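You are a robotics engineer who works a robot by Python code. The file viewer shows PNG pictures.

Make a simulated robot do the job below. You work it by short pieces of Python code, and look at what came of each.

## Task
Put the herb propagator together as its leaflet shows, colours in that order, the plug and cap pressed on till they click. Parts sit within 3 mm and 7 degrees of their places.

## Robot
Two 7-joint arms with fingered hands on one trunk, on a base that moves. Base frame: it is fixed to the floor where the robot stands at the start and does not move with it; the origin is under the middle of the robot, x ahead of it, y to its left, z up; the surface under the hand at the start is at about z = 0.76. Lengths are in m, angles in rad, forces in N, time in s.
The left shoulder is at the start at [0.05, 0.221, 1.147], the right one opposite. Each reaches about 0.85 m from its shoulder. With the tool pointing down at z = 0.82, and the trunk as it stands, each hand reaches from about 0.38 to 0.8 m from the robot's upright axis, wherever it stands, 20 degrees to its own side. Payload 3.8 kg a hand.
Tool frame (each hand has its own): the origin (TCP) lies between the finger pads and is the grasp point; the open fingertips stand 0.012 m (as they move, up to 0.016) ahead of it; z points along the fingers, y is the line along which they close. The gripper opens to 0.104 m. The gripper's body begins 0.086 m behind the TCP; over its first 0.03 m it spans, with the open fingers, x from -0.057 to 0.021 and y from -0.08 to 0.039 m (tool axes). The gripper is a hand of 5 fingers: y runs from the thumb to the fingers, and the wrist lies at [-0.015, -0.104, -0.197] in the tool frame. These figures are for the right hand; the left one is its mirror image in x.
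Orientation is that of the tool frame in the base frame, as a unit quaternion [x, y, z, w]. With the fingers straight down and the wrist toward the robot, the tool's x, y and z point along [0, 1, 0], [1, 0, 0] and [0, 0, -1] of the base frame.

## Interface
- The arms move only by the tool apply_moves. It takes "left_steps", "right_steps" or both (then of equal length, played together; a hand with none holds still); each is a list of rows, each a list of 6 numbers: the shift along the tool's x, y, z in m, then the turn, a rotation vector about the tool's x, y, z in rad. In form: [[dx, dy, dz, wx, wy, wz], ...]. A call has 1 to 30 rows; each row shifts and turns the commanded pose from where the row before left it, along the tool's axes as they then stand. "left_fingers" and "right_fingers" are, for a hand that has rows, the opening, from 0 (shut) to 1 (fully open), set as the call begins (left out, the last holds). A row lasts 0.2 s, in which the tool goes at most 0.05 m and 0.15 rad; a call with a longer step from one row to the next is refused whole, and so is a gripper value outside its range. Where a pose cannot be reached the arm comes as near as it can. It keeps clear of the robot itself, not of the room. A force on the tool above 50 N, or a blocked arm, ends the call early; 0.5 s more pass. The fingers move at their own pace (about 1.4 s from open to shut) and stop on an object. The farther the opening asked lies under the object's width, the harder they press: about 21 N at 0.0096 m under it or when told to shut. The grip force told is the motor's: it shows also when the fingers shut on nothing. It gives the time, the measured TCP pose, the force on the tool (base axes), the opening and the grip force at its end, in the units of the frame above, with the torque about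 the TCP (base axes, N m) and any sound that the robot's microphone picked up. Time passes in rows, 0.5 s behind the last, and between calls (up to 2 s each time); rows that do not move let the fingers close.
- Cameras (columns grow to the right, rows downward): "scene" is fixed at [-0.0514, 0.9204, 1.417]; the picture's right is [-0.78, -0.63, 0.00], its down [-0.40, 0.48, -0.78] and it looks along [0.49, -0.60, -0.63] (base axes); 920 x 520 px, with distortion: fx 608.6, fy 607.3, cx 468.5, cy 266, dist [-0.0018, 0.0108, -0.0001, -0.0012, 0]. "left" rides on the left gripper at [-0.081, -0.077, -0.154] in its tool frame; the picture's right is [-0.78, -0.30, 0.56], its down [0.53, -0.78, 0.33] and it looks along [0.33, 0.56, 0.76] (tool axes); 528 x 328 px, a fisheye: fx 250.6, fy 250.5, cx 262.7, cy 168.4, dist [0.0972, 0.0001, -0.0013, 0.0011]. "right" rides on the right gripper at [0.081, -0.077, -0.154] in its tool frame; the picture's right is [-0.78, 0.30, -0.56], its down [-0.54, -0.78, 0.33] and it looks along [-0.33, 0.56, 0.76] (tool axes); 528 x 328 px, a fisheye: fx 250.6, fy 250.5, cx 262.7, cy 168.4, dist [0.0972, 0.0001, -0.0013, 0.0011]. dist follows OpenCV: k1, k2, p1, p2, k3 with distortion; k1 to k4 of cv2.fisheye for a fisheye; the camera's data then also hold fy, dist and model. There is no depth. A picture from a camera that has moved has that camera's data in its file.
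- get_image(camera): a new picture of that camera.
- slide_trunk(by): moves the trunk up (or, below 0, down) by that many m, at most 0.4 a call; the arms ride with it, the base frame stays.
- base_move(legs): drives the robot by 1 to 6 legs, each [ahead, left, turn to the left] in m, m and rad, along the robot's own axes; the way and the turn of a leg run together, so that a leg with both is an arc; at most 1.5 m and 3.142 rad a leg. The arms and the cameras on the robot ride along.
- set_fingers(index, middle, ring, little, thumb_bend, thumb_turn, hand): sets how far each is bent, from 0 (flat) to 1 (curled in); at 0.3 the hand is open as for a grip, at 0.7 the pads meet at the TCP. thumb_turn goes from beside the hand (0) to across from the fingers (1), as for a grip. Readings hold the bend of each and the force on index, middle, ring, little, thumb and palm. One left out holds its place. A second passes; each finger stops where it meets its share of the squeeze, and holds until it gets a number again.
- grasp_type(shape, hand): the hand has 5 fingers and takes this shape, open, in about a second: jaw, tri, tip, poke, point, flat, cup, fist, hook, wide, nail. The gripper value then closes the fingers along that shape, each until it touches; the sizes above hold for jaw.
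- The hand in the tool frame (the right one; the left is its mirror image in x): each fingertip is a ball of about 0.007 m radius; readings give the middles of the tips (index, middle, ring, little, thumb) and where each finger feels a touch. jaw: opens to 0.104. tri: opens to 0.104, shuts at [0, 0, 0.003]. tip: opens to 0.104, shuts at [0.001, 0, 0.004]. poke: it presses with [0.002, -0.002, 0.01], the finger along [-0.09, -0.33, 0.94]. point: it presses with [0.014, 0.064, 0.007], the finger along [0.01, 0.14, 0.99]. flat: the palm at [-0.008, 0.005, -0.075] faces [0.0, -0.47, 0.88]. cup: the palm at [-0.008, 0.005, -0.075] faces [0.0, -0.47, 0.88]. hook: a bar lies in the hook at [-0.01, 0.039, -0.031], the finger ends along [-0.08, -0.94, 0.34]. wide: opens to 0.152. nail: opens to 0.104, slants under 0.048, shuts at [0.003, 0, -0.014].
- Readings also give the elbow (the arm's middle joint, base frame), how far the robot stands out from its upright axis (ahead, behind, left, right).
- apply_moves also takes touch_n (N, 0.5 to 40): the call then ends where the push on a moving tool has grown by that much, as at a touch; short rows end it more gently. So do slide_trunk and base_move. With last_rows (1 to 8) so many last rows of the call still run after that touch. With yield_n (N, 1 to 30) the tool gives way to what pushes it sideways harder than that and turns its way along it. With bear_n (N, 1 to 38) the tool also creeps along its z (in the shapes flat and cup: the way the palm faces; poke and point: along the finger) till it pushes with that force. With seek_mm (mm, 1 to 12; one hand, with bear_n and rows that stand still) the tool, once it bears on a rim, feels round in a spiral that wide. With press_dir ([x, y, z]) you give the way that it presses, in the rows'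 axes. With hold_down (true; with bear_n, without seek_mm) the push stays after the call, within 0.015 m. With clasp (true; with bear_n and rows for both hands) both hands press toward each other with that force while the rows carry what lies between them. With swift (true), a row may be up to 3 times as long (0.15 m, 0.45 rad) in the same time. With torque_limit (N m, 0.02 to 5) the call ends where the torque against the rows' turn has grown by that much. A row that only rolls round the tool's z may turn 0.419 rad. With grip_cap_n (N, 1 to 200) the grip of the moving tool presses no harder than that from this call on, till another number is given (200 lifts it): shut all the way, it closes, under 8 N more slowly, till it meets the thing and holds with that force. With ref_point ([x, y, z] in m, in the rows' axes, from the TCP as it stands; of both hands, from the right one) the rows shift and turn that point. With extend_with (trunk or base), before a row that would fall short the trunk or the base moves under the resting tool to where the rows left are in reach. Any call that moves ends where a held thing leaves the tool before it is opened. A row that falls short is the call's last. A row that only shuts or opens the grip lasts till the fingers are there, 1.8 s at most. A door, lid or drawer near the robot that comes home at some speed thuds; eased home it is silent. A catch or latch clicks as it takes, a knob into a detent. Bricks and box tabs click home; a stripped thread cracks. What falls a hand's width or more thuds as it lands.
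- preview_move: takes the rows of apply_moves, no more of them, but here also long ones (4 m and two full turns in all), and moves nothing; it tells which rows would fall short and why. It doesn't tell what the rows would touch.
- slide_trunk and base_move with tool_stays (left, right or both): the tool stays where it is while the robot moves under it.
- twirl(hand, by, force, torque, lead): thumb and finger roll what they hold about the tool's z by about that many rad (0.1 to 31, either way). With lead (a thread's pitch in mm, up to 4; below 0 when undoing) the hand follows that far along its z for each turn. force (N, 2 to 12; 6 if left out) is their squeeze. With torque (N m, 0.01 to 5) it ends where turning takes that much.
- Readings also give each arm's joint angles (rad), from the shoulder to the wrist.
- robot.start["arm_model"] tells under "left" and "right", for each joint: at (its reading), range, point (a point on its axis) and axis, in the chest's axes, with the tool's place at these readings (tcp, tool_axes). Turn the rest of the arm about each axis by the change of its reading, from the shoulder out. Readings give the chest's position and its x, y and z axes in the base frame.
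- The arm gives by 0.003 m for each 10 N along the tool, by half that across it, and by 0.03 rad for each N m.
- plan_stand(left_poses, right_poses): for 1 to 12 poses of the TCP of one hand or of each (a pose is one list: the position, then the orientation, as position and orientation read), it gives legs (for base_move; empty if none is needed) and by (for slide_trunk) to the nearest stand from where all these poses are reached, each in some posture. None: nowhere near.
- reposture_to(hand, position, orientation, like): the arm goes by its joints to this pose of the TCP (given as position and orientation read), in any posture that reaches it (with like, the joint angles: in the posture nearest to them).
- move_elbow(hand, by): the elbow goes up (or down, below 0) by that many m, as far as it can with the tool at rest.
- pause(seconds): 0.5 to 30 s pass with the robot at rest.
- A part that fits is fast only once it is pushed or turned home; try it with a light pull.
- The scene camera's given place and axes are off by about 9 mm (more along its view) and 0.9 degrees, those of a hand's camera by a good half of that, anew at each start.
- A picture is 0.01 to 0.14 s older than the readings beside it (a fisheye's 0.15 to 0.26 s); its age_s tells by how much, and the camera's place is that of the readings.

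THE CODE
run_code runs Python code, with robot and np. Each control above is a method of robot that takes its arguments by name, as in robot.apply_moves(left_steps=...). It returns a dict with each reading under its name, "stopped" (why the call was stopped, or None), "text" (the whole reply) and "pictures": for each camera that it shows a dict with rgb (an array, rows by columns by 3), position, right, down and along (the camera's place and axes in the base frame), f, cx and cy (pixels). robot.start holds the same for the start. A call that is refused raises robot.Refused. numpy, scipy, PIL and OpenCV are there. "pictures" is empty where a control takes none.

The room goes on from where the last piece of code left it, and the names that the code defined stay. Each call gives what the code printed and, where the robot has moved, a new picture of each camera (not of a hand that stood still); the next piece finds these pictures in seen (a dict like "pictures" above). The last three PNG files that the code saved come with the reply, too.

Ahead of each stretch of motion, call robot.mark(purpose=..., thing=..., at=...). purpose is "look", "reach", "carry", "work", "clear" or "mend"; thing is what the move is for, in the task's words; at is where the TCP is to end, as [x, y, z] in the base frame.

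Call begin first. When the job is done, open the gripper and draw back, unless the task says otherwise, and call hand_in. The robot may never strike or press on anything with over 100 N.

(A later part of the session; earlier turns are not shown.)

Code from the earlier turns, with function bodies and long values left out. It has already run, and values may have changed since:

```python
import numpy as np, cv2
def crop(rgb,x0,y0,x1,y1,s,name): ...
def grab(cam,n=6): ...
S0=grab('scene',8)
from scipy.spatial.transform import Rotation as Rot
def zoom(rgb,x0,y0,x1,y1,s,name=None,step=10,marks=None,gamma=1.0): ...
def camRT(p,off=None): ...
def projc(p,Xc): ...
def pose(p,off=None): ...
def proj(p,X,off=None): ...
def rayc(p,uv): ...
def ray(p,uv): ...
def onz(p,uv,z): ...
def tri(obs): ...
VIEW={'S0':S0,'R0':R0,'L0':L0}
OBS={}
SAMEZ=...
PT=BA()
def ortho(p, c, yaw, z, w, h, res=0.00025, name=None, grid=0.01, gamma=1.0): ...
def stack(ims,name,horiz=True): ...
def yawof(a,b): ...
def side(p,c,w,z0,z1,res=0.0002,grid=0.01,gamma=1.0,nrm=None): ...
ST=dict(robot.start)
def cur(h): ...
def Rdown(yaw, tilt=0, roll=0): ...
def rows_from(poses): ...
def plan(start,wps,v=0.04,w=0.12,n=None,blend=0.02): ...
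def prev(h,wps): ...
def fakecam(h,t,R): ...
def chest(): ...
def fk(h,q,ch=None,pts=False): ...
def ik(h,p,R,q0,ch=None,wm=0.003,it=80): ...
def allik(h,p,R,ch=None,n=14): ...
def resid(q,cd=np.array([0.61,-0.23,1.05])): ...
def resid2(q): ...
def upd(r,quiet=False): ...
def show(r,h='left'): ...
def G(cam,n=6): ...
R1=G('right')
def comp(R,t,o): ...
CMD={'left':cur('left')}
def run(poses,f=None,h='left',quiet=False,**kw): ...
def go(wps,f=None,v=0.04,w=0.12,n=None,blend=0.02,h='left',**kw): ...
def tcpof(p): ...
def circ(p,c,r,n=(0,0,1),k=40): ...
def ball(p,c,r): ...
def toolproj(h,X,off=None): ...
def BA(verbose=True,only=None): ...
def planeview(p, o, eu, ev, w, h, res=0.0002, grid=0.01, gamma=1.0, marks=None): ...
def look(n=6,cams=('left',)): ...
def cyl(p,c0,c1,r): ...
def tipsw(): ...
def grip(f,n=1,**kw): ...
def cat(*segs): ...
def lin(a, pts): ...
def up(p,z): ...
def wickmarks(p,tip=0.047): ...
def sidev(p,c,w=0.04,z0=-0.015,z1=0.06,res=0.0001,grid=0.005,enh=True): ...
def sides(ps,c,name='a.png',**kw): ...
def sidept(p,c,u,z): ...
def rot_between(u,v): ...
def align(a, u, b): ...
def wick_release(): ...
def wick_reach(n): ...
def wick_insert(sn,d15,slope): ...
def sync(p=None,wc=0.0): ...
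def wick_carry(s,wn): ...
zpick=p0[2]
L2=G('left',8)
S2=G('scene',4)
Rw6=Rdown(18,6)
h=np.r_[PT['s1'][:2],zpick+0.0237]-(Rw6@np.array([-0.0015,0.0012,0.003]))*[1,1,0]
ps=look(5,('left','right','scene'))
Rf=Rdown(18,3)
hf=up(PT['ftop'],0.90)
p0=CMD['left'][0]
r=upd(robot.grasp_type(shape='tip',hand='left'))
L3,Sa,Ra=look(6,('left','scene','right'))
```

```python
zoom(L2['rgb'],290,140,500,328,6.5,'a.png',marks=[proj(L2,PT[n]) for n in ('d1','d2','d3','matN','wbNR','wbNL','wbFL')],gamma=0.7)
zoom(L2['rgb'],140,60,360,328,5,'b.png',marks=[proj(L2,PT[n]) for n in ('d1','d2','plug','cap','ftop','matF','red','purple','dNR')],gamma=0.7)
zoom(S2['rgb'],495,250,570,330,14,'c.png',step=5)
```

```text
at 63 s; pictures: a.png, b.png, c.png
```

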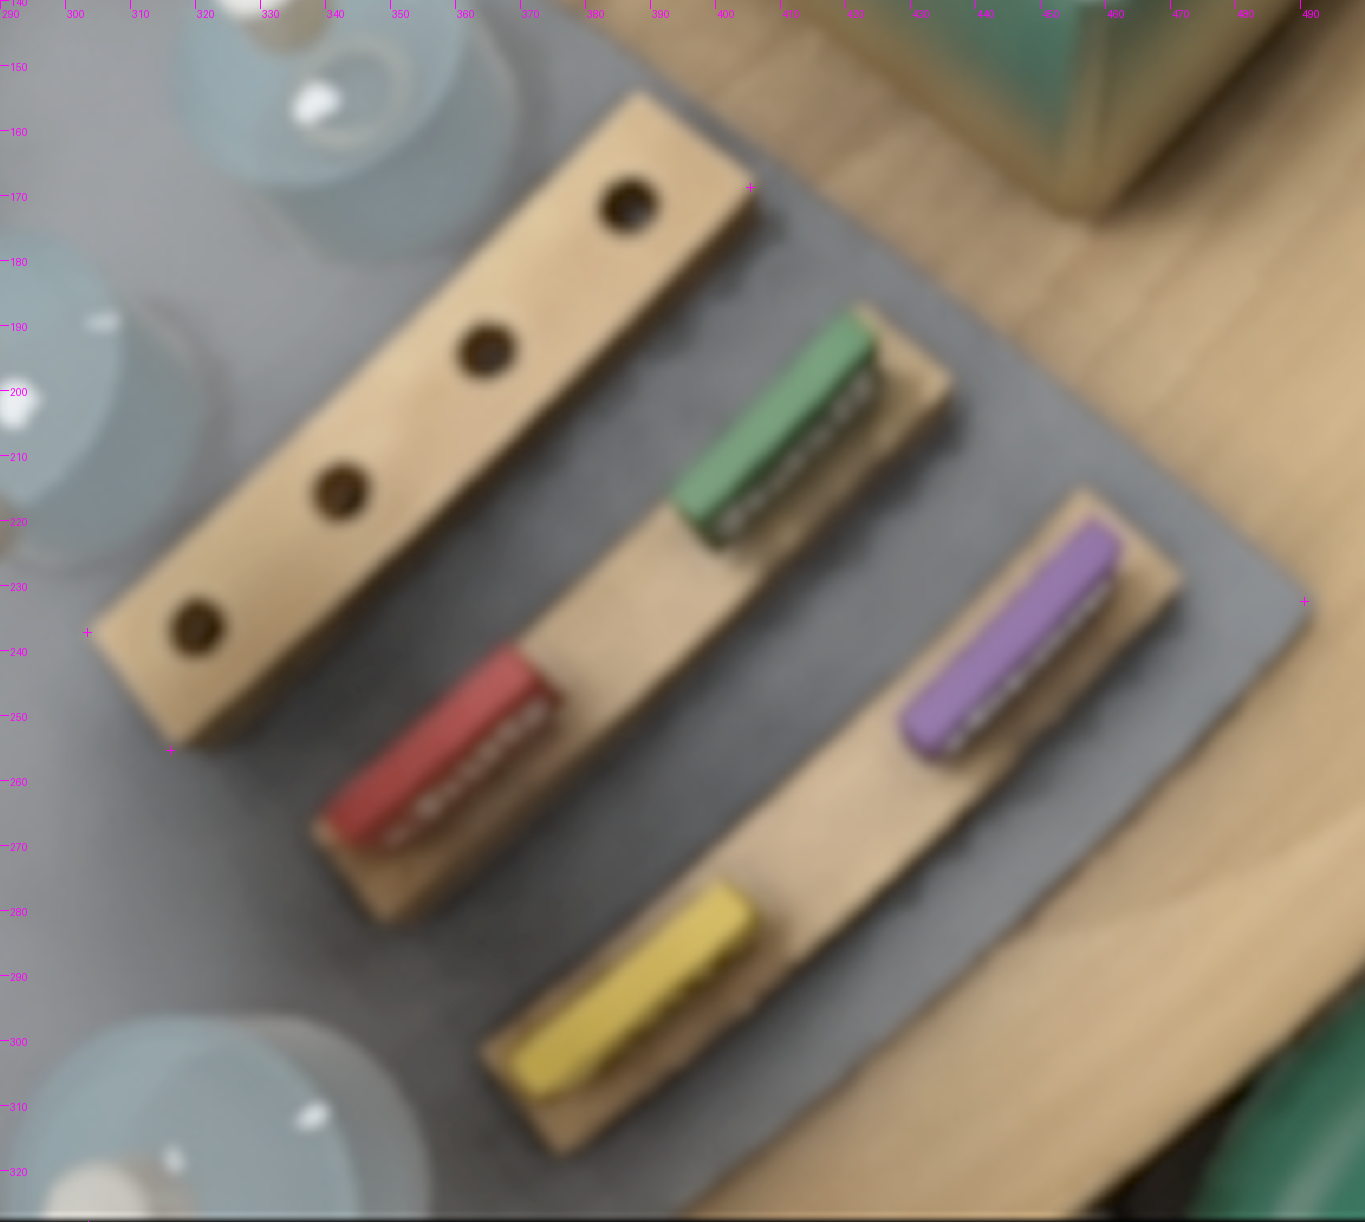

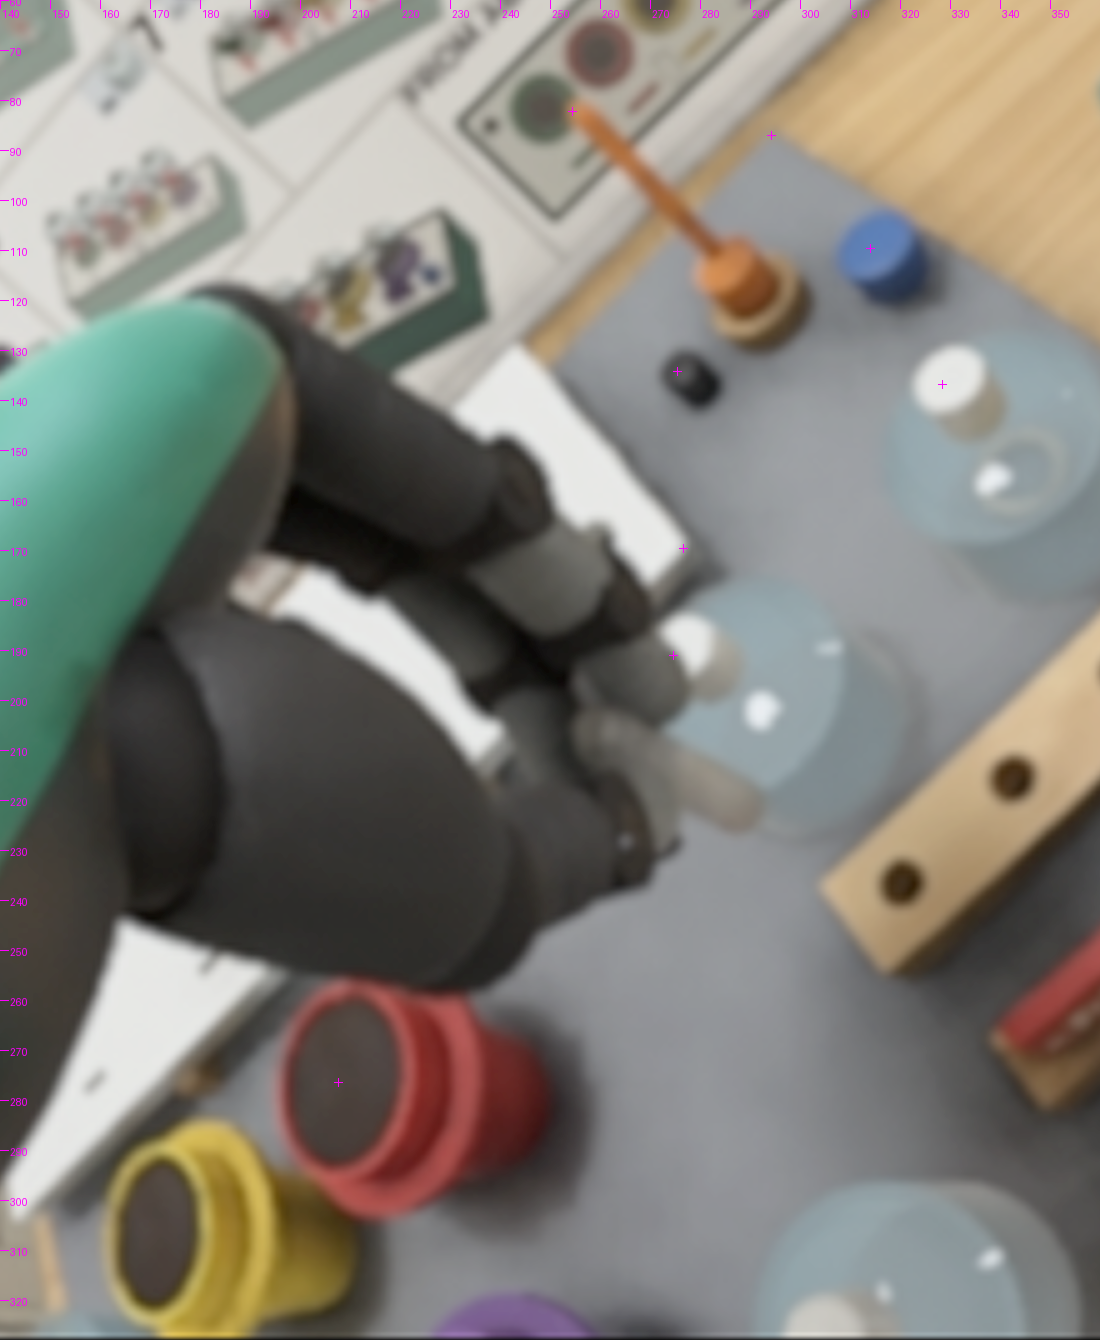

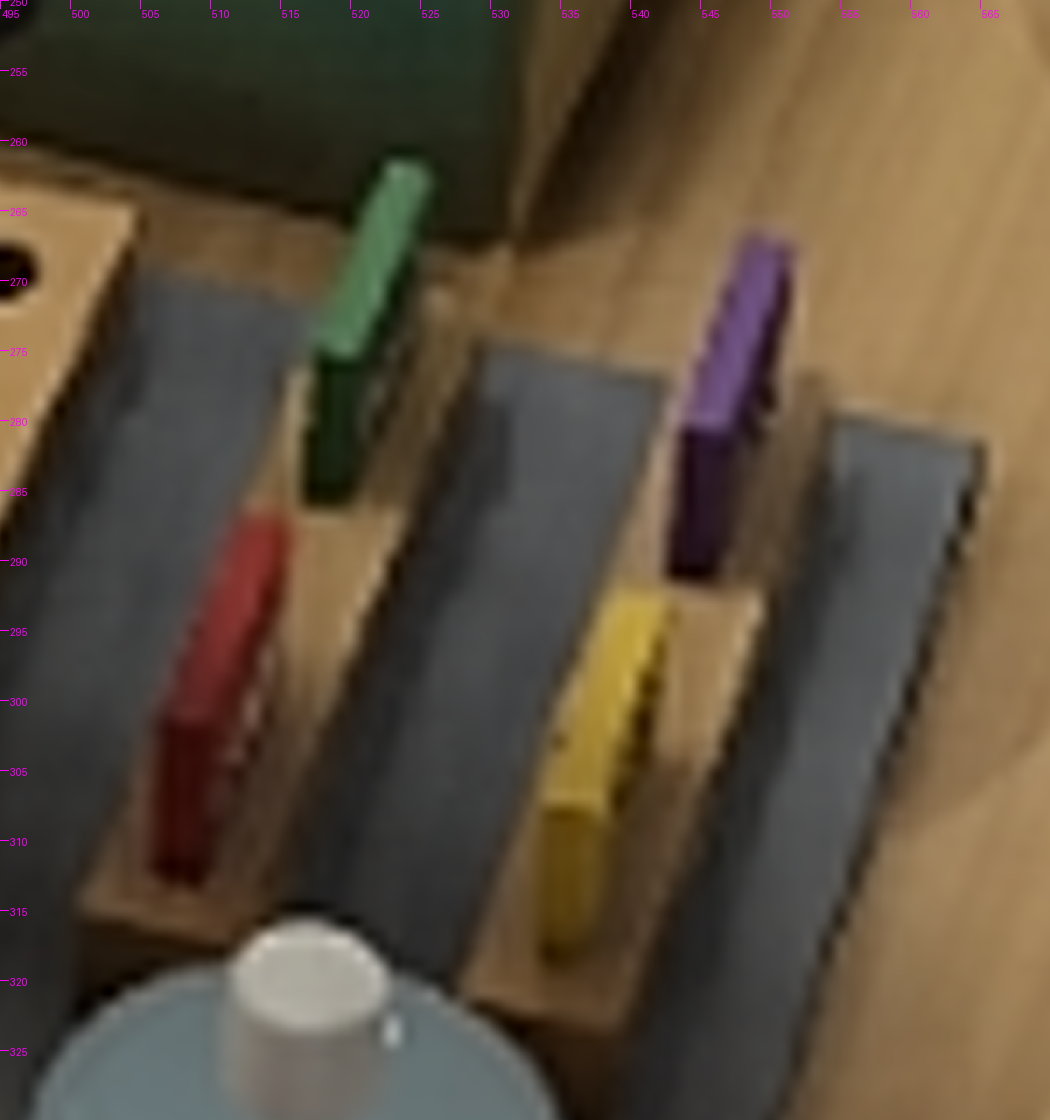

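```python
VIEW['L2']=L2; VIEW['L3']=L3
OBS['L2']=dict(wbNR=(406.4,168.2),wbNL=(316.8,255.4),wbFL=(303.8,237.4),matN=(492.5,232.6),gR=(423.2,189.7),gL=(395.1,218.6),rR=(370.6,241.2),rL=(341.7,268.2),pR=(460.8,221.7),pL=(430.3,252.5),yR=(404.2,277.7),yL=(370.5,306.9),
  d1=(330,135.8),d2=(276.8,189.2),plug=(315.4,108.8),cap=(276.6,134),ftop=(255.6,81.6),matF=(295,86.6),red=(208.8,276),yellow=(171.6,307.2),dNR=(278.4,169.6),dFR=(243.6,128.4))
OBS['S0'].update(gR=(524.4,261.4),gL=(518.9,275.4),rR=(514.1,286.5),rL=(508.3,301.6),pR=(550.2,266.7),pL=(545.4,280.6),yR=(541.1,292.4),yL=(536.1,307.8),yellow=(396.8,384.2),d2=(442.5,278.5))
OBS['L3']=dict(plug=(357.3,245),cap=(300,250.3),matF=(336,172.7),dFR=(259.3,219.5),dNR=(294,310),ph=(270,295),ring=(469,289),ftop=(283.5,219),sl4=(245.3,312.2))
SAMEZ[2].append('d2'); SAMEZ[6].append('yellow'); SAMEZ.append(['gR','gL','rR','rL','pR','pL','yR','yL'])
BA()
Sa['RT']=S0['RT']; Ra['RT']=R1['RT']
sides([L3,Sa,Ra],up(PT['ftop'],0.77),z0=-0.015,z1=0.11,res=0.00015,w=0.05)
```

```text
{'scene': array([-0.0086, -0.0066,  0.0043, -0.0016, -0.0007, -0.0066]), 'left': array([ 0.0008,  0.    , -0.0019, -0.0129, -0.    , -0.0098]), 'right': array([-0.0041, -0.0027,  0.0042,  0.0033, -0.0021, -0.0056])}
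R0 [ 0.0001 -0.0001  0.0002 -0.     -0.0011 -0.0014] [0.4295 0.0317 1.0669]
L0 [-0.0003  0.0002 -0.0003  0.0006 -0.0022 -0.001 ] [0.3212 0.4176 1.1054]
R1 [ 0.0005 -0.0003 -0.      0.      0.0007  0.0003] [ 0.6809 -0.1351  0.9455]
L1 [-0.0006 -0.     -0.0001  0.0004  0.001  -0.0003] [0.4205 0.286  0.8626]
L2 [ 0.0007  0.0002 -0.0001 -0.0004  0.0013 -0.0012] [0.3838 0.3823 0.8919]
L3 [ 0.0001  0.0002  0.0002 -0.0002 -0.0005  0.0006] [0.5706 0.3744 0.899 ]
tips [[1.4, 0.5], [0.4, 0.5], [-0.7, 0.7], [0.4, -0.1], [-0.4, 0.2], [0.2, 0.9], [0.6, -1.4]] [[-0.1, -0.2], [0.1, -0.0], [0.6, 0.4], [0.1, -0.3]]
cap [0.5562 0.4007 0.7832] {'S0': [0.2, 0.2], 'R0': [-0.1, 0.2], 'L0': [-0.3, -0.6], 'L2': [-0.1, -0.0], 'L3': [-0.0, -0.0]}
d1 [0.4659 0.3225 0.8285] {'S0': [-0.1, -0.2], 'R0': [0.2, -0.0], 'L0': [0.1, -0.0], 'R1': [-0.0, 0.3], 'L2': [-0.0, 0.3]}
d2 [0.4374 0.3979 0.8283] {'S0': [-0.1, -0.5], 'L2': [-0.1, 0.2]}
d3 [0.2965 0.3996 0.8284] {'S0': [0.2, 0.1], 'L0': [-0.1, -0.2]}
d4 [0.306  0.666  0.8284] {'S0': [0.1, 0.0], 'L0': [-0.1, -0.1]}
dFR [0.6003 0.4523 0.7914] {'S0': [-0.1, -0.0], 'R0': [0.2, -0.1], 'L0': [0.3, 0.6], 'R1': [0.0, 0.4], 'L2': [-0.1, 0.1], 'L3': [0.0, 0.0]}
dNR [0.4897 0.4082 0.791 ] {'S0': [0.5, -0.3], 'R0': [0.0, 0.2], 'L0': [0.1, 0.0], 'R1': [0.1, 0.2], 'L2': [-0.2, -0.3], 'L3': [-0.6, 0.1]}
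ftop [0.5703 0.3723 0.8695] {'S0': [-0.0, 0.3], 'R0': [-0.1, 0.7], 'L0': [0.1, -0.1], 'R1': [0.1, 0.0], 'L1': [-0.1, -0.6], 'L2': [0.1, -0.0], 'L3': [-0.2, 0.1]}
gL [0.3642 0.2997 0.8099] {'S0': [0.2, -0.2], 'L2': [-0.1, -0.0]}
gR [0.3773 0.2665 0.8101] {'S0': [0.1, 0.4], 'L2': [-0.0, -0.2]}
h1 [0.4606 0.6901 0.7912] {'S0': [-0.0, -0.2], 'R1': [-0.2, -0.1]}
h2 [0.486  0.6248 0.7911] {'S0': [0.1, -0.2], 'L0': [-0.4, 0.0], 'R1': [-0.2, -0.1]}
h3 [0.5119 0.5594 0.7912] {'S0': [0.1, -0.0], 'L0': [-0.3, -0.2], 'R1': [-0.3, -0.0]}
h4 [0.537  0.4944 0.7912] {'S0': [-0.0, -0.0], 'L0': [-0.3, -0.0], 'R1': [-0.3, 0.1]}
matF [0.6479 0.3502 0.7679] {'S0': [-0.2, 0.2], 'R0': [-0.1, -0.5], 'L0': [0.5, 0.0], 'R1': [0.5, -0.2], 'L1': [0.2, 0.2], 'L2': [0.0, -0.0], 'L3': [0.3, 0.0]}
matN [0.3236 0.222  0.7678] {'S0': [-0.3, 0.0], 'R0': [-0.6, -0.6], 'L0': [0.3, 0.1], 'L1': [0.5, 0.3], 'L2': [-0.1, -0.2]}
pL [0.3256 0.284  0.8099] {'S0': [-0.2, -0.2], 'L2': [0.1, 0.1]}
pR [0.3382 0.2512 0.8101] {'S0': [-0.1, 0.3], 'L2': [0.1, -0.0]}
ph [0.5063 0.4376 0.7914] {'S0': [-0.1, 0.2], 'L0': [-0.0, -0.1], 'R1': [0.0, 0.2], 'L3': [0.1, 0.1]}
plug [0.552  0.3315 0.7898] {'S0': [-0.0, 0.2], 'R0': [-0.1, 0.1], 'L0': [-0.1, 0.1], 'R1': [0.7, -0.3], 'L1': [0.2, -0.4], 'L2': [-0.3, 0.3], 'L3': [0.4, 0.1]}
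purple [0.2872 0.4861 0.8252] {'S0': [-0.1, 0.0], 'L0': [0.1, 0.0]}
rL [0.3403 0.36   0.8099] {'S0': [0.1, -0.0], 'L2': [-0.1, -0.0]}
rR [0.354 0.327 0.81 ] {'S0': [-0.0, 0.1], 'L2': [0.0, -0.0]}
red [0.3717 0.5125 0.8251] {'S0': [-0.1, -0.2], 'L0': [0.1, -0.0], 'L2': [-0.1, 0.2]}
ring [0.4955 0.2352 0.7846] {'R0': [0.3, 0.1], 'R1': [-0.3, -0.4], 'L1': [0.1, 0.1], 'L3': [-0.2, -0.2]}
s1 [0.4879 0.1865 0.7841] {'R0': [0.1, -0.2], 'L0': [0.0, 0.1], 'R1': [0.1, -0.1], 'L1': [0.1, 0.1]}
s2 [0.5101 0.12   0.7841] {'S0': [0.2, -0.0], 'R0': [0.3, -0.0], 'L0': [0.1, 0.2], 'R1': [-0.0, -0.0], 'L1': [-0.2, -0.0]}
s3 [0.5322 0.0535 0.7842] {'S0': [0.1, 0.1], 'R0': [0.2, 0.0], 'L0': [0.2, 0.0], 'R1': [0.0, 0.0], 'L1': [-0.3, 0.0]}
s4 [ 0.5544 -0.0127  0.7841] {'S0': [0.1, -0.0], 'R0': [0.2, -0.0], 'L0': [0.0, 0.1], 'R1': [0.0, -0.0]}
sl2 [0.4342 0.6044 0.7912] {'S0': [-0.1, -0.0], 'L0': [0.1, 0.1]}
sl3 [0.4601 0.5386 0.7912] {'S0': [-0.0, -0.0], 'L0': [0.1, 0.0]}
sl4 [0.4854 0.4735 0.7914] {'S0': [-0.0, 0.2], 'L0': [0.1, 0.4], 'L3': [0.2, -0.2]}
tFL [0.5123 0.2635 0.8353] {'S0': [0.1, 0.3], 'R0': [0.6, 0.1], 'L0': [-0.4, 0.4]}
tFR [ 0.6196 -0.0599  0.8352] {'S0': [-0.8, -0.2], 'R0': [-0.1, -0.1], 'L0': [0.1, -0.1], 'R1': [-0.4, 0.1]}
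tNL [0.3918 0.2247 0.8349] {'S0': [0.2, -0.4], 'R0': [-0.5, 0.5], 'L0': [-0.8, -0.9]}
tNR [ 0.5005 -0.1009  0.8351] {'S0': [0.4, -0.0], 'R0': [-0.2, -0.3], 'L0': [-0.0, -0.2]}
w1 [0.4208 0.2882 0.8164] {'S0': [-0.1, 0.2], 'R0': [-0.1, 0.1], 'L0': [-0.0, -0.4], 'L1': [0.1, 0.0]}
w2 [0.4087 0.319  0.8163] {'S0': [-0.0, -0.1], 'R0': [-0.0, 0.1], 'L0': [-0.1, -0.0]}
w3 [0.3965 0.3498 0.8163] {'S0': [0.0, -0.1], 'L0': [-0.1, 0.0]}
w4 [0.3846 0.3808 0.8163] {'S0': [-0.2, -0.1], 'L0': [0.2, 0.2]}
wbFL [0.3908 0.3989 0.786 ] {'S0': [-0.6, -0.0], 'L0': [0.3, 0.5], 'L2': [0.2, -0.0]}
wbNL [0.3661 0.3894 0.786 ] {'S0': [-0.2, 0.2], 'L0': [0.0, -0.1], 'L2': [0.1, 0.0]}
wbNR [0.4141 0.2679 0.7857] {'S0': [0.4, -0.1], 'R0': [-0.3, -0.4], 'L0': [0.2, -0.4], 'L1': [-0.3, -0.1], 'L2': [0.3, 0.1]}
yL [0.3007 0.3451 0.81  ] {'S0': [-0.0, 0.0], 'L2': [0.0, -0.0]}
yR [0.3146 0.3111 0.8099] {'S0': [0.1, -0.2], 'L2': [-0.1, 0.0]}
yellow [0.3458 0.588  0.8252] {'S0': [0.3, 0.2], 'L2': [-0.1, -0.3]}
at 63 s; pictures: a.png
```

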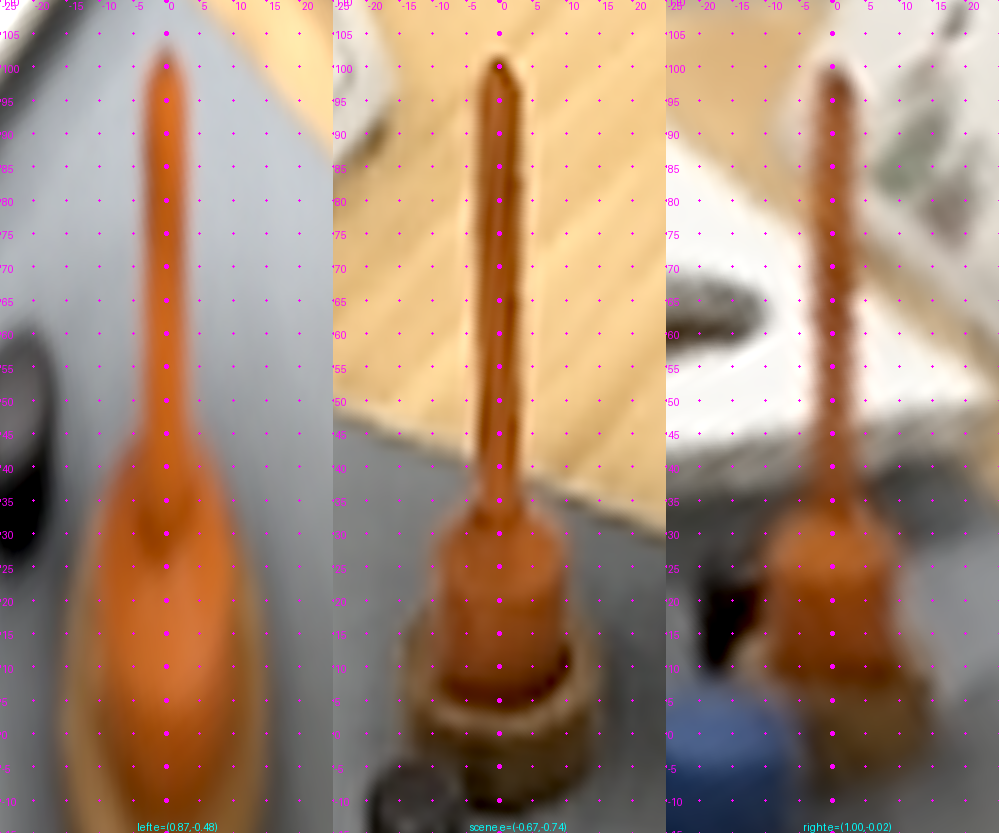

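```python
CMD['left']=(L3['T'][0].copy(),Rot.from_matrix([L3['T'][1],CMD['left'][1]]).mean().as_matrix())
tg=up(PT['ftop'],0.861)-(Rf@np.array([-0.0005,0,0.0035]))*[1,1,0]
robot.mark(purpose='reach',thing='float',at=tg.tolist())
go([(tg+[0,0,0.015],Rf),(tg,Rf)],f=0.17,n=5,blend=0.005)
print(ST['left_fingertips'])
La,Sa=look(5,('left','scene'))
w=PT['ftop']
zoom(La['rgb'],230,160,340,260,9,'a.png',marks=[ball(La,x,0.007) for x in tipsw()[[0,4]]]+cyl(La,np.r_[w[:2],0.80],np.r_[w[:2],0.866],0.0033),gamma=0.6)
sides([La,Sa],up(PT['ftop'],0.77),'b.png',z0=0.04,z1=0.12,res=0.00012,w=0.06)
```

```text
t 64.7 stop: None | pos [0.5699 0.3724 0.8614] zax [ 0.049  0.016 -0.999] yaw 17.7 F [0.1, -0.7, -0.3] M [-0.01, -0.01, 0.03] open 0.0201 grip 0.0 ff [0.0, 0.0, 0.0, 0.0, 0.0, 0.1]
    {"left joints allow a turn about the tool's z of": [1.92, -2.094]}
    cmd [0.57   0.3728 0.861 ] meas-cmd [-0.0001 -0.0004  0.0004] [ 0.0003  0.0009 -0.0059]
[[0.0008, 0.0165, 0.004], [0.0096, -0.003, -0.0468], [0.025, -0.0077, -0.0548], [0.0363, -0.0087, -0.062], [0.0, -0.0198, 0.0031]]
cam-implied tcp [0.5696 0.3724 0.8614] minus cmd [-0.0004 -0.0004  0.0004] [-0.0013 -0.0005 -0.0039]
at 65 s; pictures: scene, left, a.png, b.png
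```

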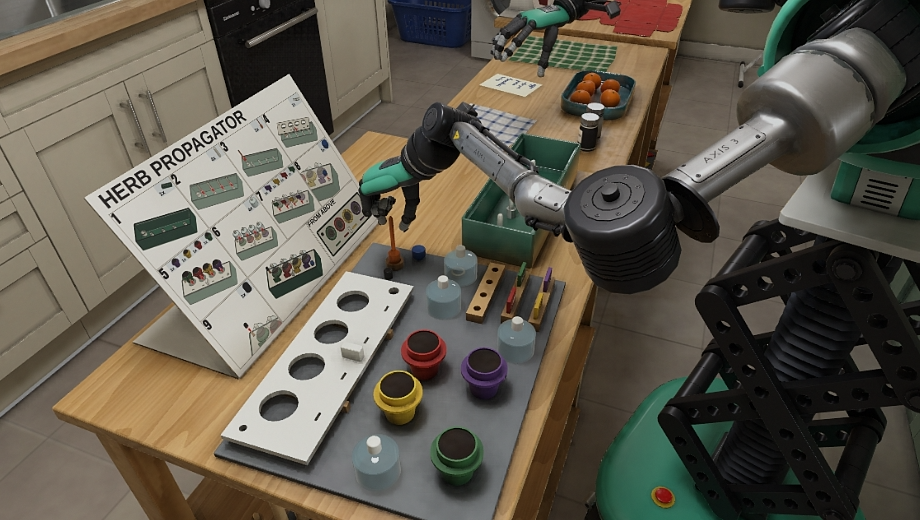

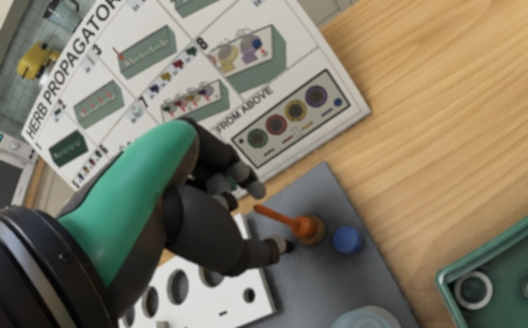

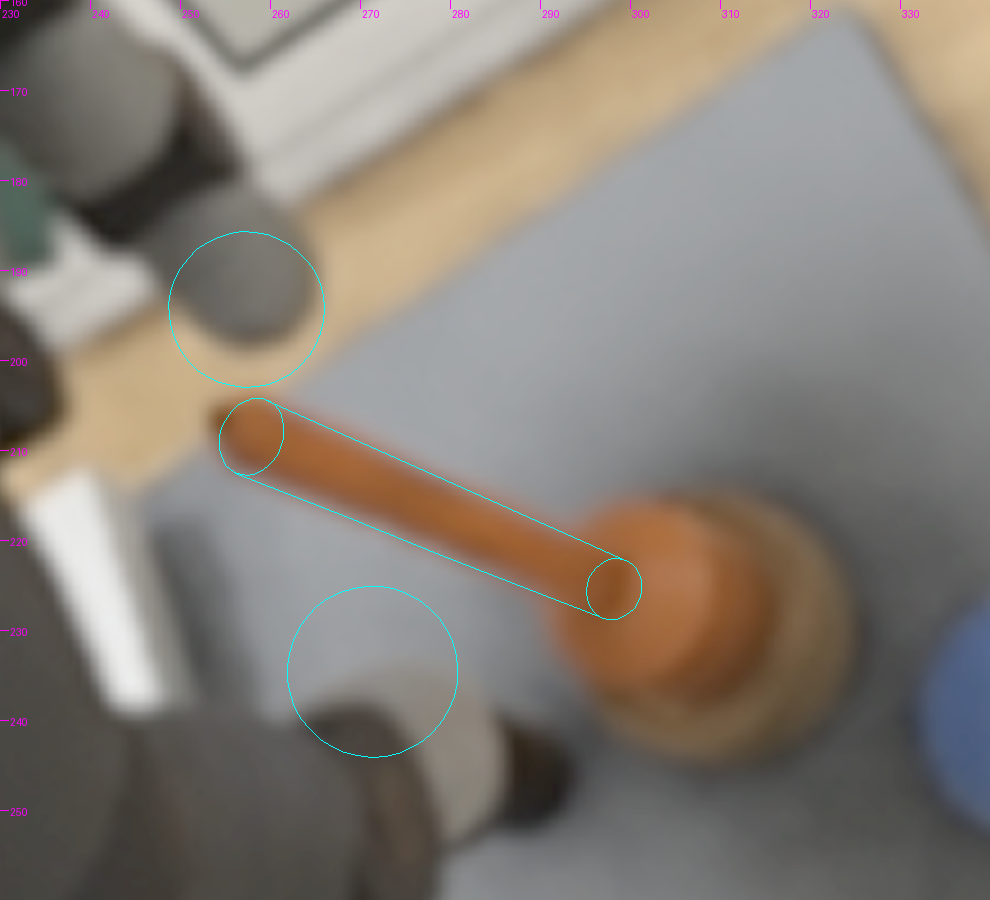

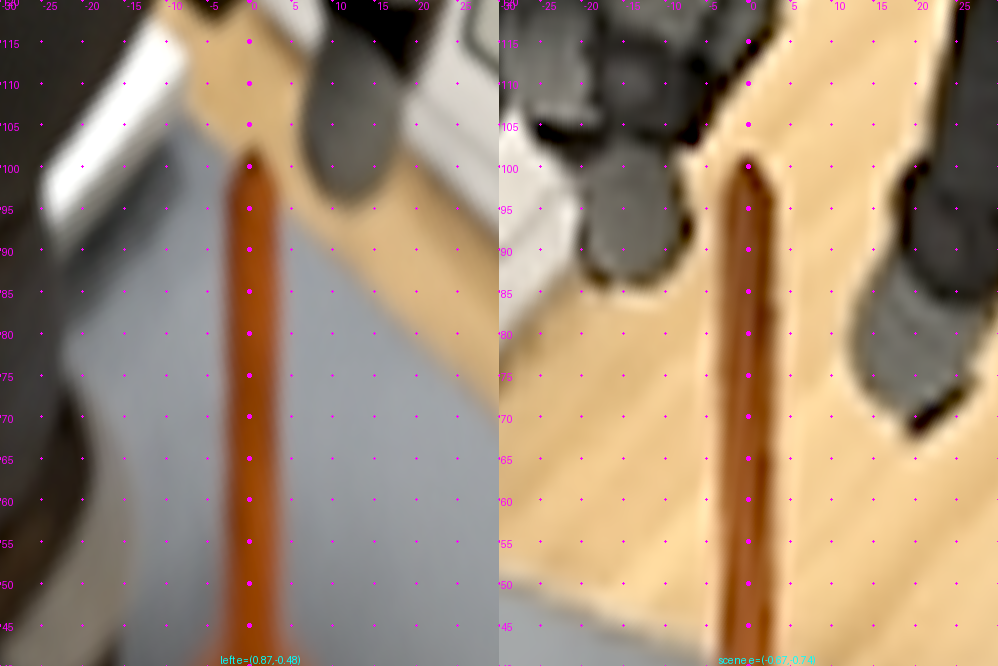

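```python
r=grip(0.0,grip_cap_n=8); print(ST['left_fingertips'])
p0=CMD['left'][0].copy(); d=(PT['ftop']-p0)*[1,1,0]
h=up(PT['ring'],0.938)-d
robot.mark(purpose='carry',thing='float',at=up(h,0.859).tolist())
a=lin(CMD['left'],[p0+[0,0,0.005],p0+[0,0,0.014],p0+[0,0,0.028]])
b=plan(a[-1],[(up(p0,0.95),Rf),(up(h,0.95),Rf),(h,Rf)],v=0.03,blend=0.02)
run(cat(a,b)); print(ST['left_fingertips'])
ps=look(5,('left','right','scene'))
sides(ps,PT['ring'],z0=-0.015,z1=0.17,res=0.00018,w=0.06)
```

```text
t 66.2 stop: None | pos [0.5702 0.3726 0.8612] zax [ 0.049  0.016 -0.999] yaw 17.7 F [0.5, 0.1, 0.6] M [0.04, 0.02, -0.02] open 0.002 grip 3.6 ff [5.7, 0.1, 0.1, 0.0, 5.5, 0.0]
    {'left_mean force': [0.11, -0.11, 0.0], 'left_touch': [[-0.0001, 0.0022, 0.0039], None, None, None, [0.0013, -0.0045, 0.0037]], "left joints allow a turn about the tool's z of": [1.92, -2.094]}
    cmd [0.57   0.3728 0.861 ] meas-cmd [ 0.0002 -0.0002  0.0002] [ 0.0003  0.0009 -0.0059]
[[-0.0004, 0.0059, 0.0046], [0.0076, -0.0032, -0.0525], [0.0251, -0.0069, -0.0614], [0.0362, -0.008, -0.0664], [0.0013, -0.0109, 0.0028]]
t 69.3 stop: None | pos [0.4951 0.2359 0.939 ] zax [ 0.049  0.016 -0.999] yaw 17.7 F [-0.6, 0.8, 0.4] M [0.02, 0.0, -0.02] open 0.0036 grip 3.2 ff [3.7, 0.1, 0.0, 0.0, 3.7, 0.0]
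    {'left_touch': [[-0.0006, 0.002, 0.004], None, None, None, [0.0007, -0.0051, 0.0029]], "left joints allow a turn about the tool's z of": [4.014, -1.745]}
    cmd [0.4952 0.2357 0.938 ] meas-cmd [-0.0001  0.0002  0.001 ] [ 0.0003  0.0009 -0.0059]
[[-0.0022, 0.0065, 0.0041], [0.0076, -0.0035, -0.0554], [0.0254, -0.0062, -0.0624], [0.0363, -0.0068, -0.0683], [-0.0004, -0.011, 0.0018]]
cam-implied tcp [0.4949 0.2345 0.9387] minus cmd [-0.0003 -0.0011  0.0007] [ 0.0002 -0.0001 -0.0019]
at 69 s; pictures: scene, left, a.png
```

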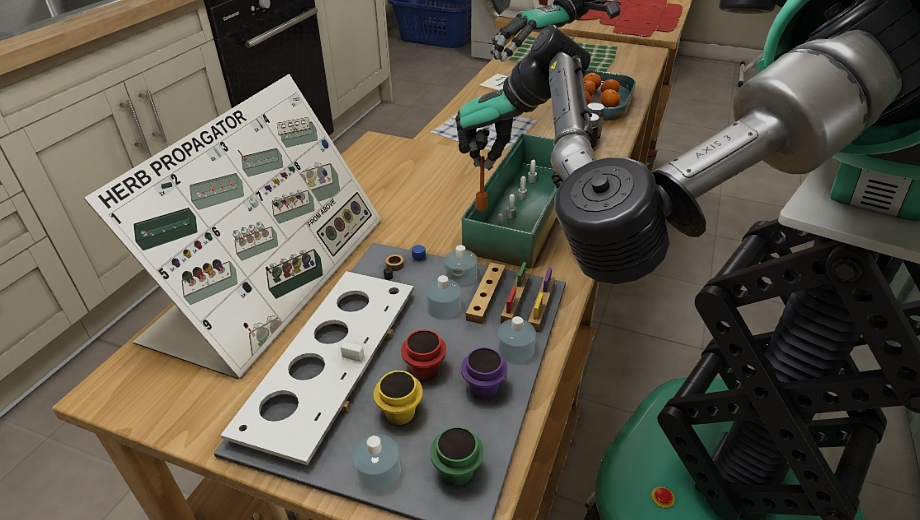

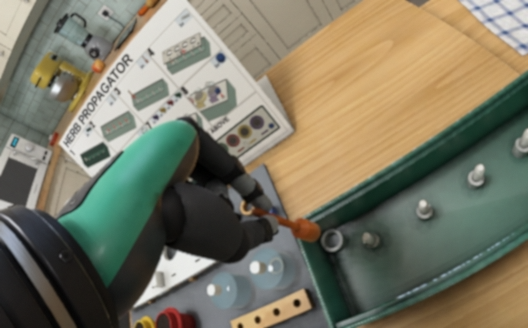

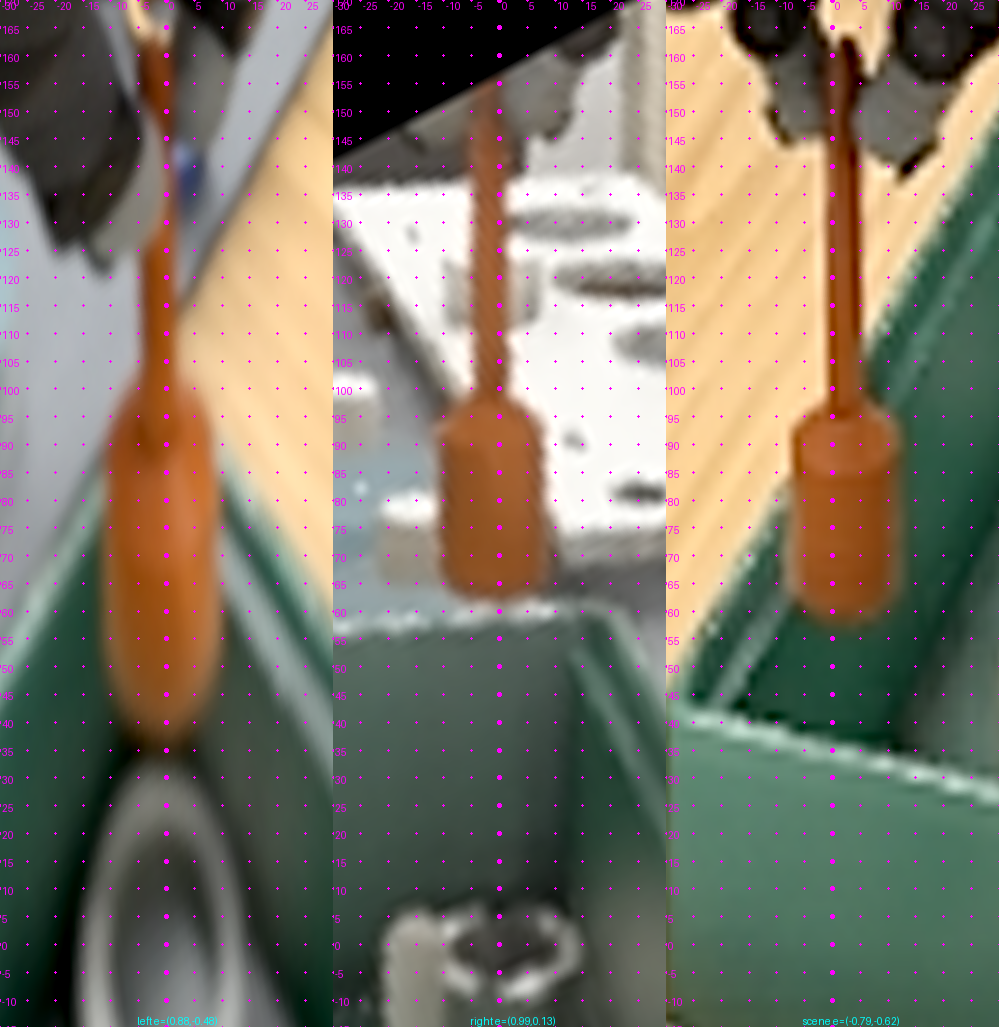

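```python
t1=CMD['left'][0]+[0.0013,0.0018,0]
robot.mark(purpose='carry',thing='float',at=up(t1,0.8585).tolist())
r=run(lin(CMD['left'],[up(t1,z) for z in (0.93,0.915,0.90,0.888)]))
r=run(lin(CMD['left'],[up(t1,z) for z in np.linspace(0.888,0.857,8)[1:]]),touch_n=2.2)
print(ST['left_fingertips'])
ps=look(5,('left','right','scene'))
sides(ps,PT['ring'],z0=-0.03,z1=0.1,res=0.00015,w=0.06)
```

```text
t 70.5 stop: None | pos [0.4945 0.2382 0.8879] zax [ 0.048  0.015 -0.999] yaw 17.8 F [0.0, 0.9, 0.1] M [-0.02, 0.0, -0.03] open 0.0036 grip 3.5 ff [3.7, 0.0, 0.1, 0.0, 3.6, 0.0]
    {'left_touch': [[-0.0004, 0.0023, 0.004], None, None, None, [0.0009, -0.0049, 0.003]], "left joints allow a turn about the tool's z of": [4.014, -0.873]}
    cmd [0.4965 0.2375 0.888 ] meas-cmd [-0.002   0.0007 -0.0001] [-0.0014  0.002  -0.0032]
t 72.5 stop: None | pos [0.4955 0.2377 0.858 ] zax [ 0.048  0.015 -0.999] yaw 17.8 F [-0.1, 0.3, 0.7] M [-0.01, -0.01, 0.0] open 0.0036 grip 3.7 ff [3.8, 0.1, 0.0, 0.0, 3.6, 0.0]
    {'left_touch': [[0.0003, 0.0021, 0.0048], None, None, None, [0.0007, -0.0044, 0.0028]], "left joints allow a turn about the tool's z of": [3.84, -1.92]}
    cmd [0.4965 0.2375 0.857 ] meas-cmd [-0.001   0.0002  0.001 ] [-0.0014  0.002  -0.0032]
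[[-0.0022, 0.0065, 0.0041], [0.0076, -0.0035, -0.0554], [0.0254, -0.0062, -0.0624], [0.0363, -0.0068, -0.0683], [-0.0004, -0.011, 0.0018]]
cam-implied tcp [0.4967 0.2383 0.8579] minus cmd [0.0002 0.0008 0.0009] [-0.0018  0.002  -0.0031]
at 73 s; pictures: scene, left, a.png
```

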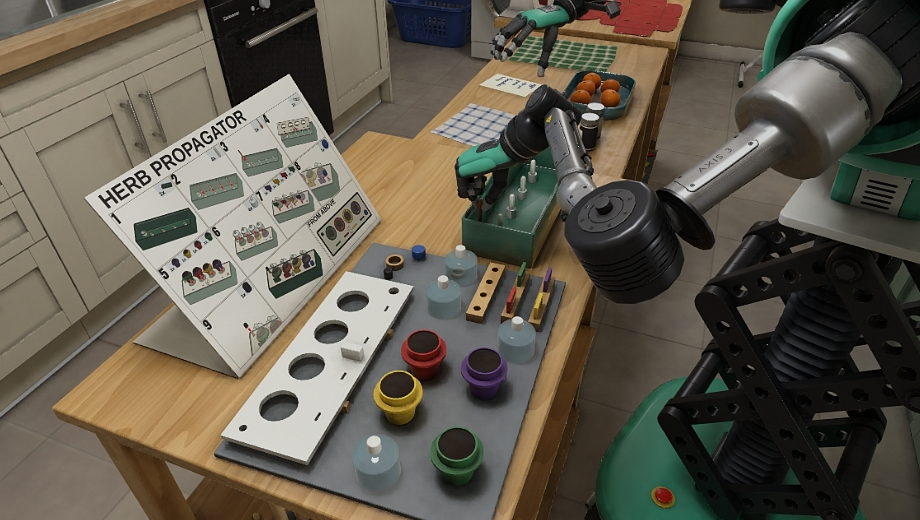

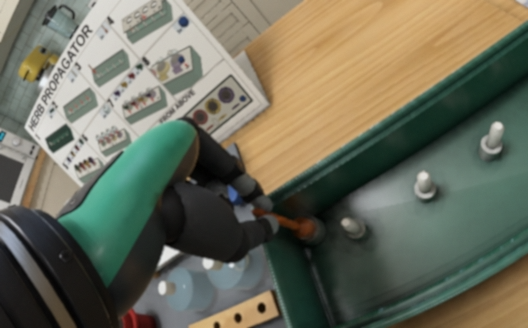

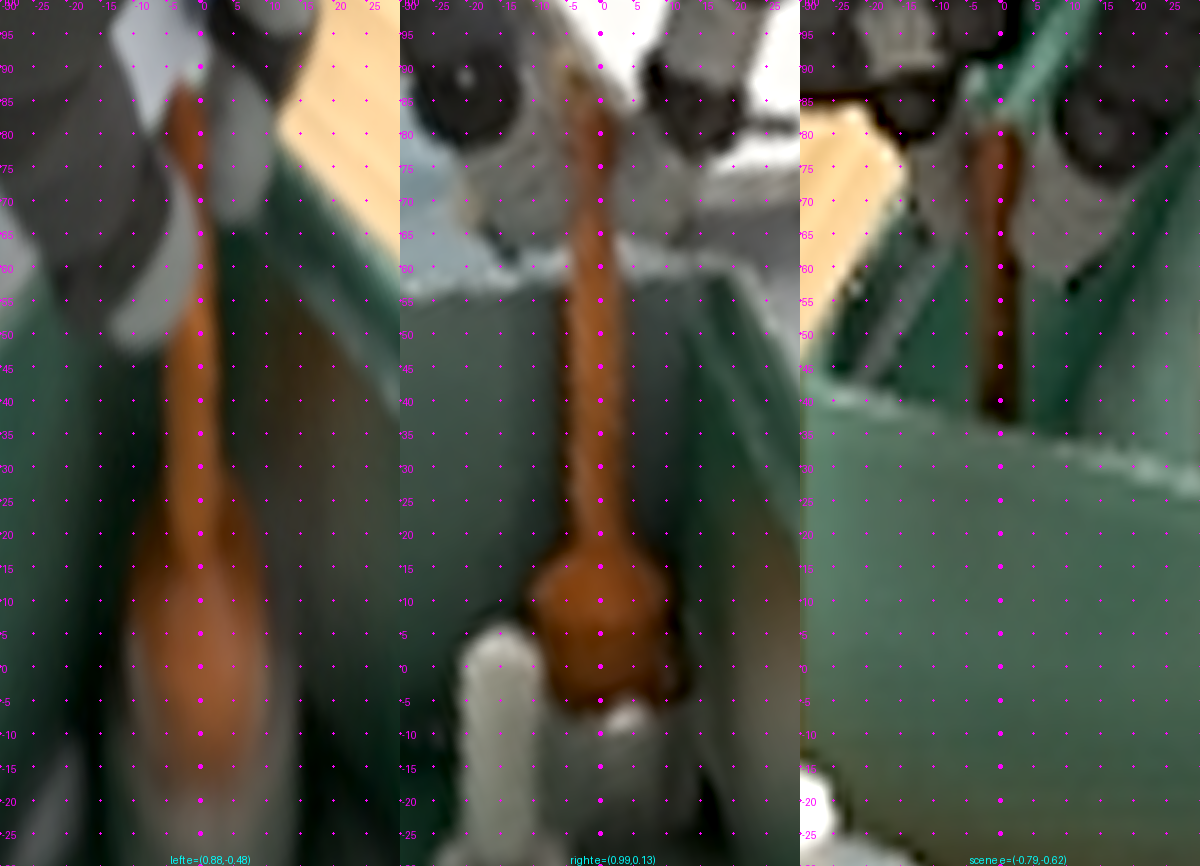

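```python
p0=CMD['left'][0].copy()
robot.mark(purpose='clear',thing='float',at=(p0+[0,0,0.035]).tolist())
run(lin(CMD['left'],[p0,p0+[0,0,0.006],p0+[0,0,0.018],p0+[0,0,0.034]]),f=0.2)
hs=np.array([PT[n] for n in ('h1','h2','h3','h4')]); yD=yawof(PT['h1'],PT['h4']); exD=np.array([np.cos(yD),np.sin(yD),0]); eyD=np.array([-exD[1],exD[0],0])
hc=hs.mean(0)-0.053*exD; print(np.degrees(yD),hc)
Rd=Rdown(np.degrees(yD),6)
robot.mark(purpose='reach',thing='deck',at=up(hc,0.807).tolist())
p0=CMD['left'][0]; hv=up(hc,0.865)
go([(up(p0+(hv-p0)*0.2,0.91),Rf),(up(p0+(hv-p0)*0.9,0.895),Rd),(hv,Rd)],v=0.032)
r=upd(robot.grasp_type(shape='tri',hand='left')); print(ST['left_joint angles'],ST['left_elbow'])
L4,S4,R4=look(6,('left','scene','right'))
sides([R4,S4],PT['ring'],'b.png',z0=-0.03,z1=0.1,res=0.00015,w=0.06)
zoom(L4['rgb'],150,60,528,328,3.6,'a.png',marks=[proj(L4,PT[n]) for n in ('h1','h2','h3','h4','sl2','sl3','sl4','ph','dNR','dFR','red','yellow','d2','cap','plug')],gamma=0.8)
```

```text
t 74.6 stop: None | pos [0.4968 0.237  0.8912] zax [ 0.051  0.015 -0.999] yaw 17.7 F [0.6, -1.5, 0.5] M [-0.02, 0.0, -0.04] open 0.0206 grip 0.0 ff [0.0, 0.0, 0.2, 0.0, 0.0, 0.0]
    {"left joints allow a turn about the tool's z of": [3.84, -1.745]}
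    cmd [0.4965 0.2375 0.891 ] meas-cmd [ 0.0003 -0.0005  0.0002] [-0.0009 -0.0007 -0.006 ]
21.308591714350225 [0.4495 0.5729 0.7912]
t 77.5 stop: None | pos [0.4475 0.5726 0.8652] zax [ 0.095  0.037 -0.995] yaw 21.4 F [-0.4, 0.3, 0.5] M [0.01, 0.02, 0.01] open 0.0206 grip 0.0 ff [0.0, 0.0, 0.0, 0.0, 0.0, 0.0]
    {"left joints allow a turn about the tool's z of": [0.0, -2.793]}
    cmd [0.4495 0.5729 0.865 ] meas-cmd [-0.002  -0.0003  0.0002] [-0.0015  0.0022  0.0012]
t 78.4 stop: None | pos [0.4478 0.5725 0.8656] zax [ 0.095  0.037 -0.995] yaw 21.4 F [1.2, -0.9, -0.9] M [0.01, 0.01, -0.02] open 0.0972 grip 0.0 ff [0.0, 0.0, 0.0, 0.0, 0.1, 0.0]
[0.4, 1.684, -0.876, 1.662, 0.915, -0.389, 0.97] [0.0475, 0.5164, 1.2242]
cam-implied tcp [0.449  0.5727 0.8659] minus cmd [-0.0005 -0.0003  0.0009] [0.0001 0.0019 0.0022]
at 80 s; pictures: scene, left, b.png, a.png
```

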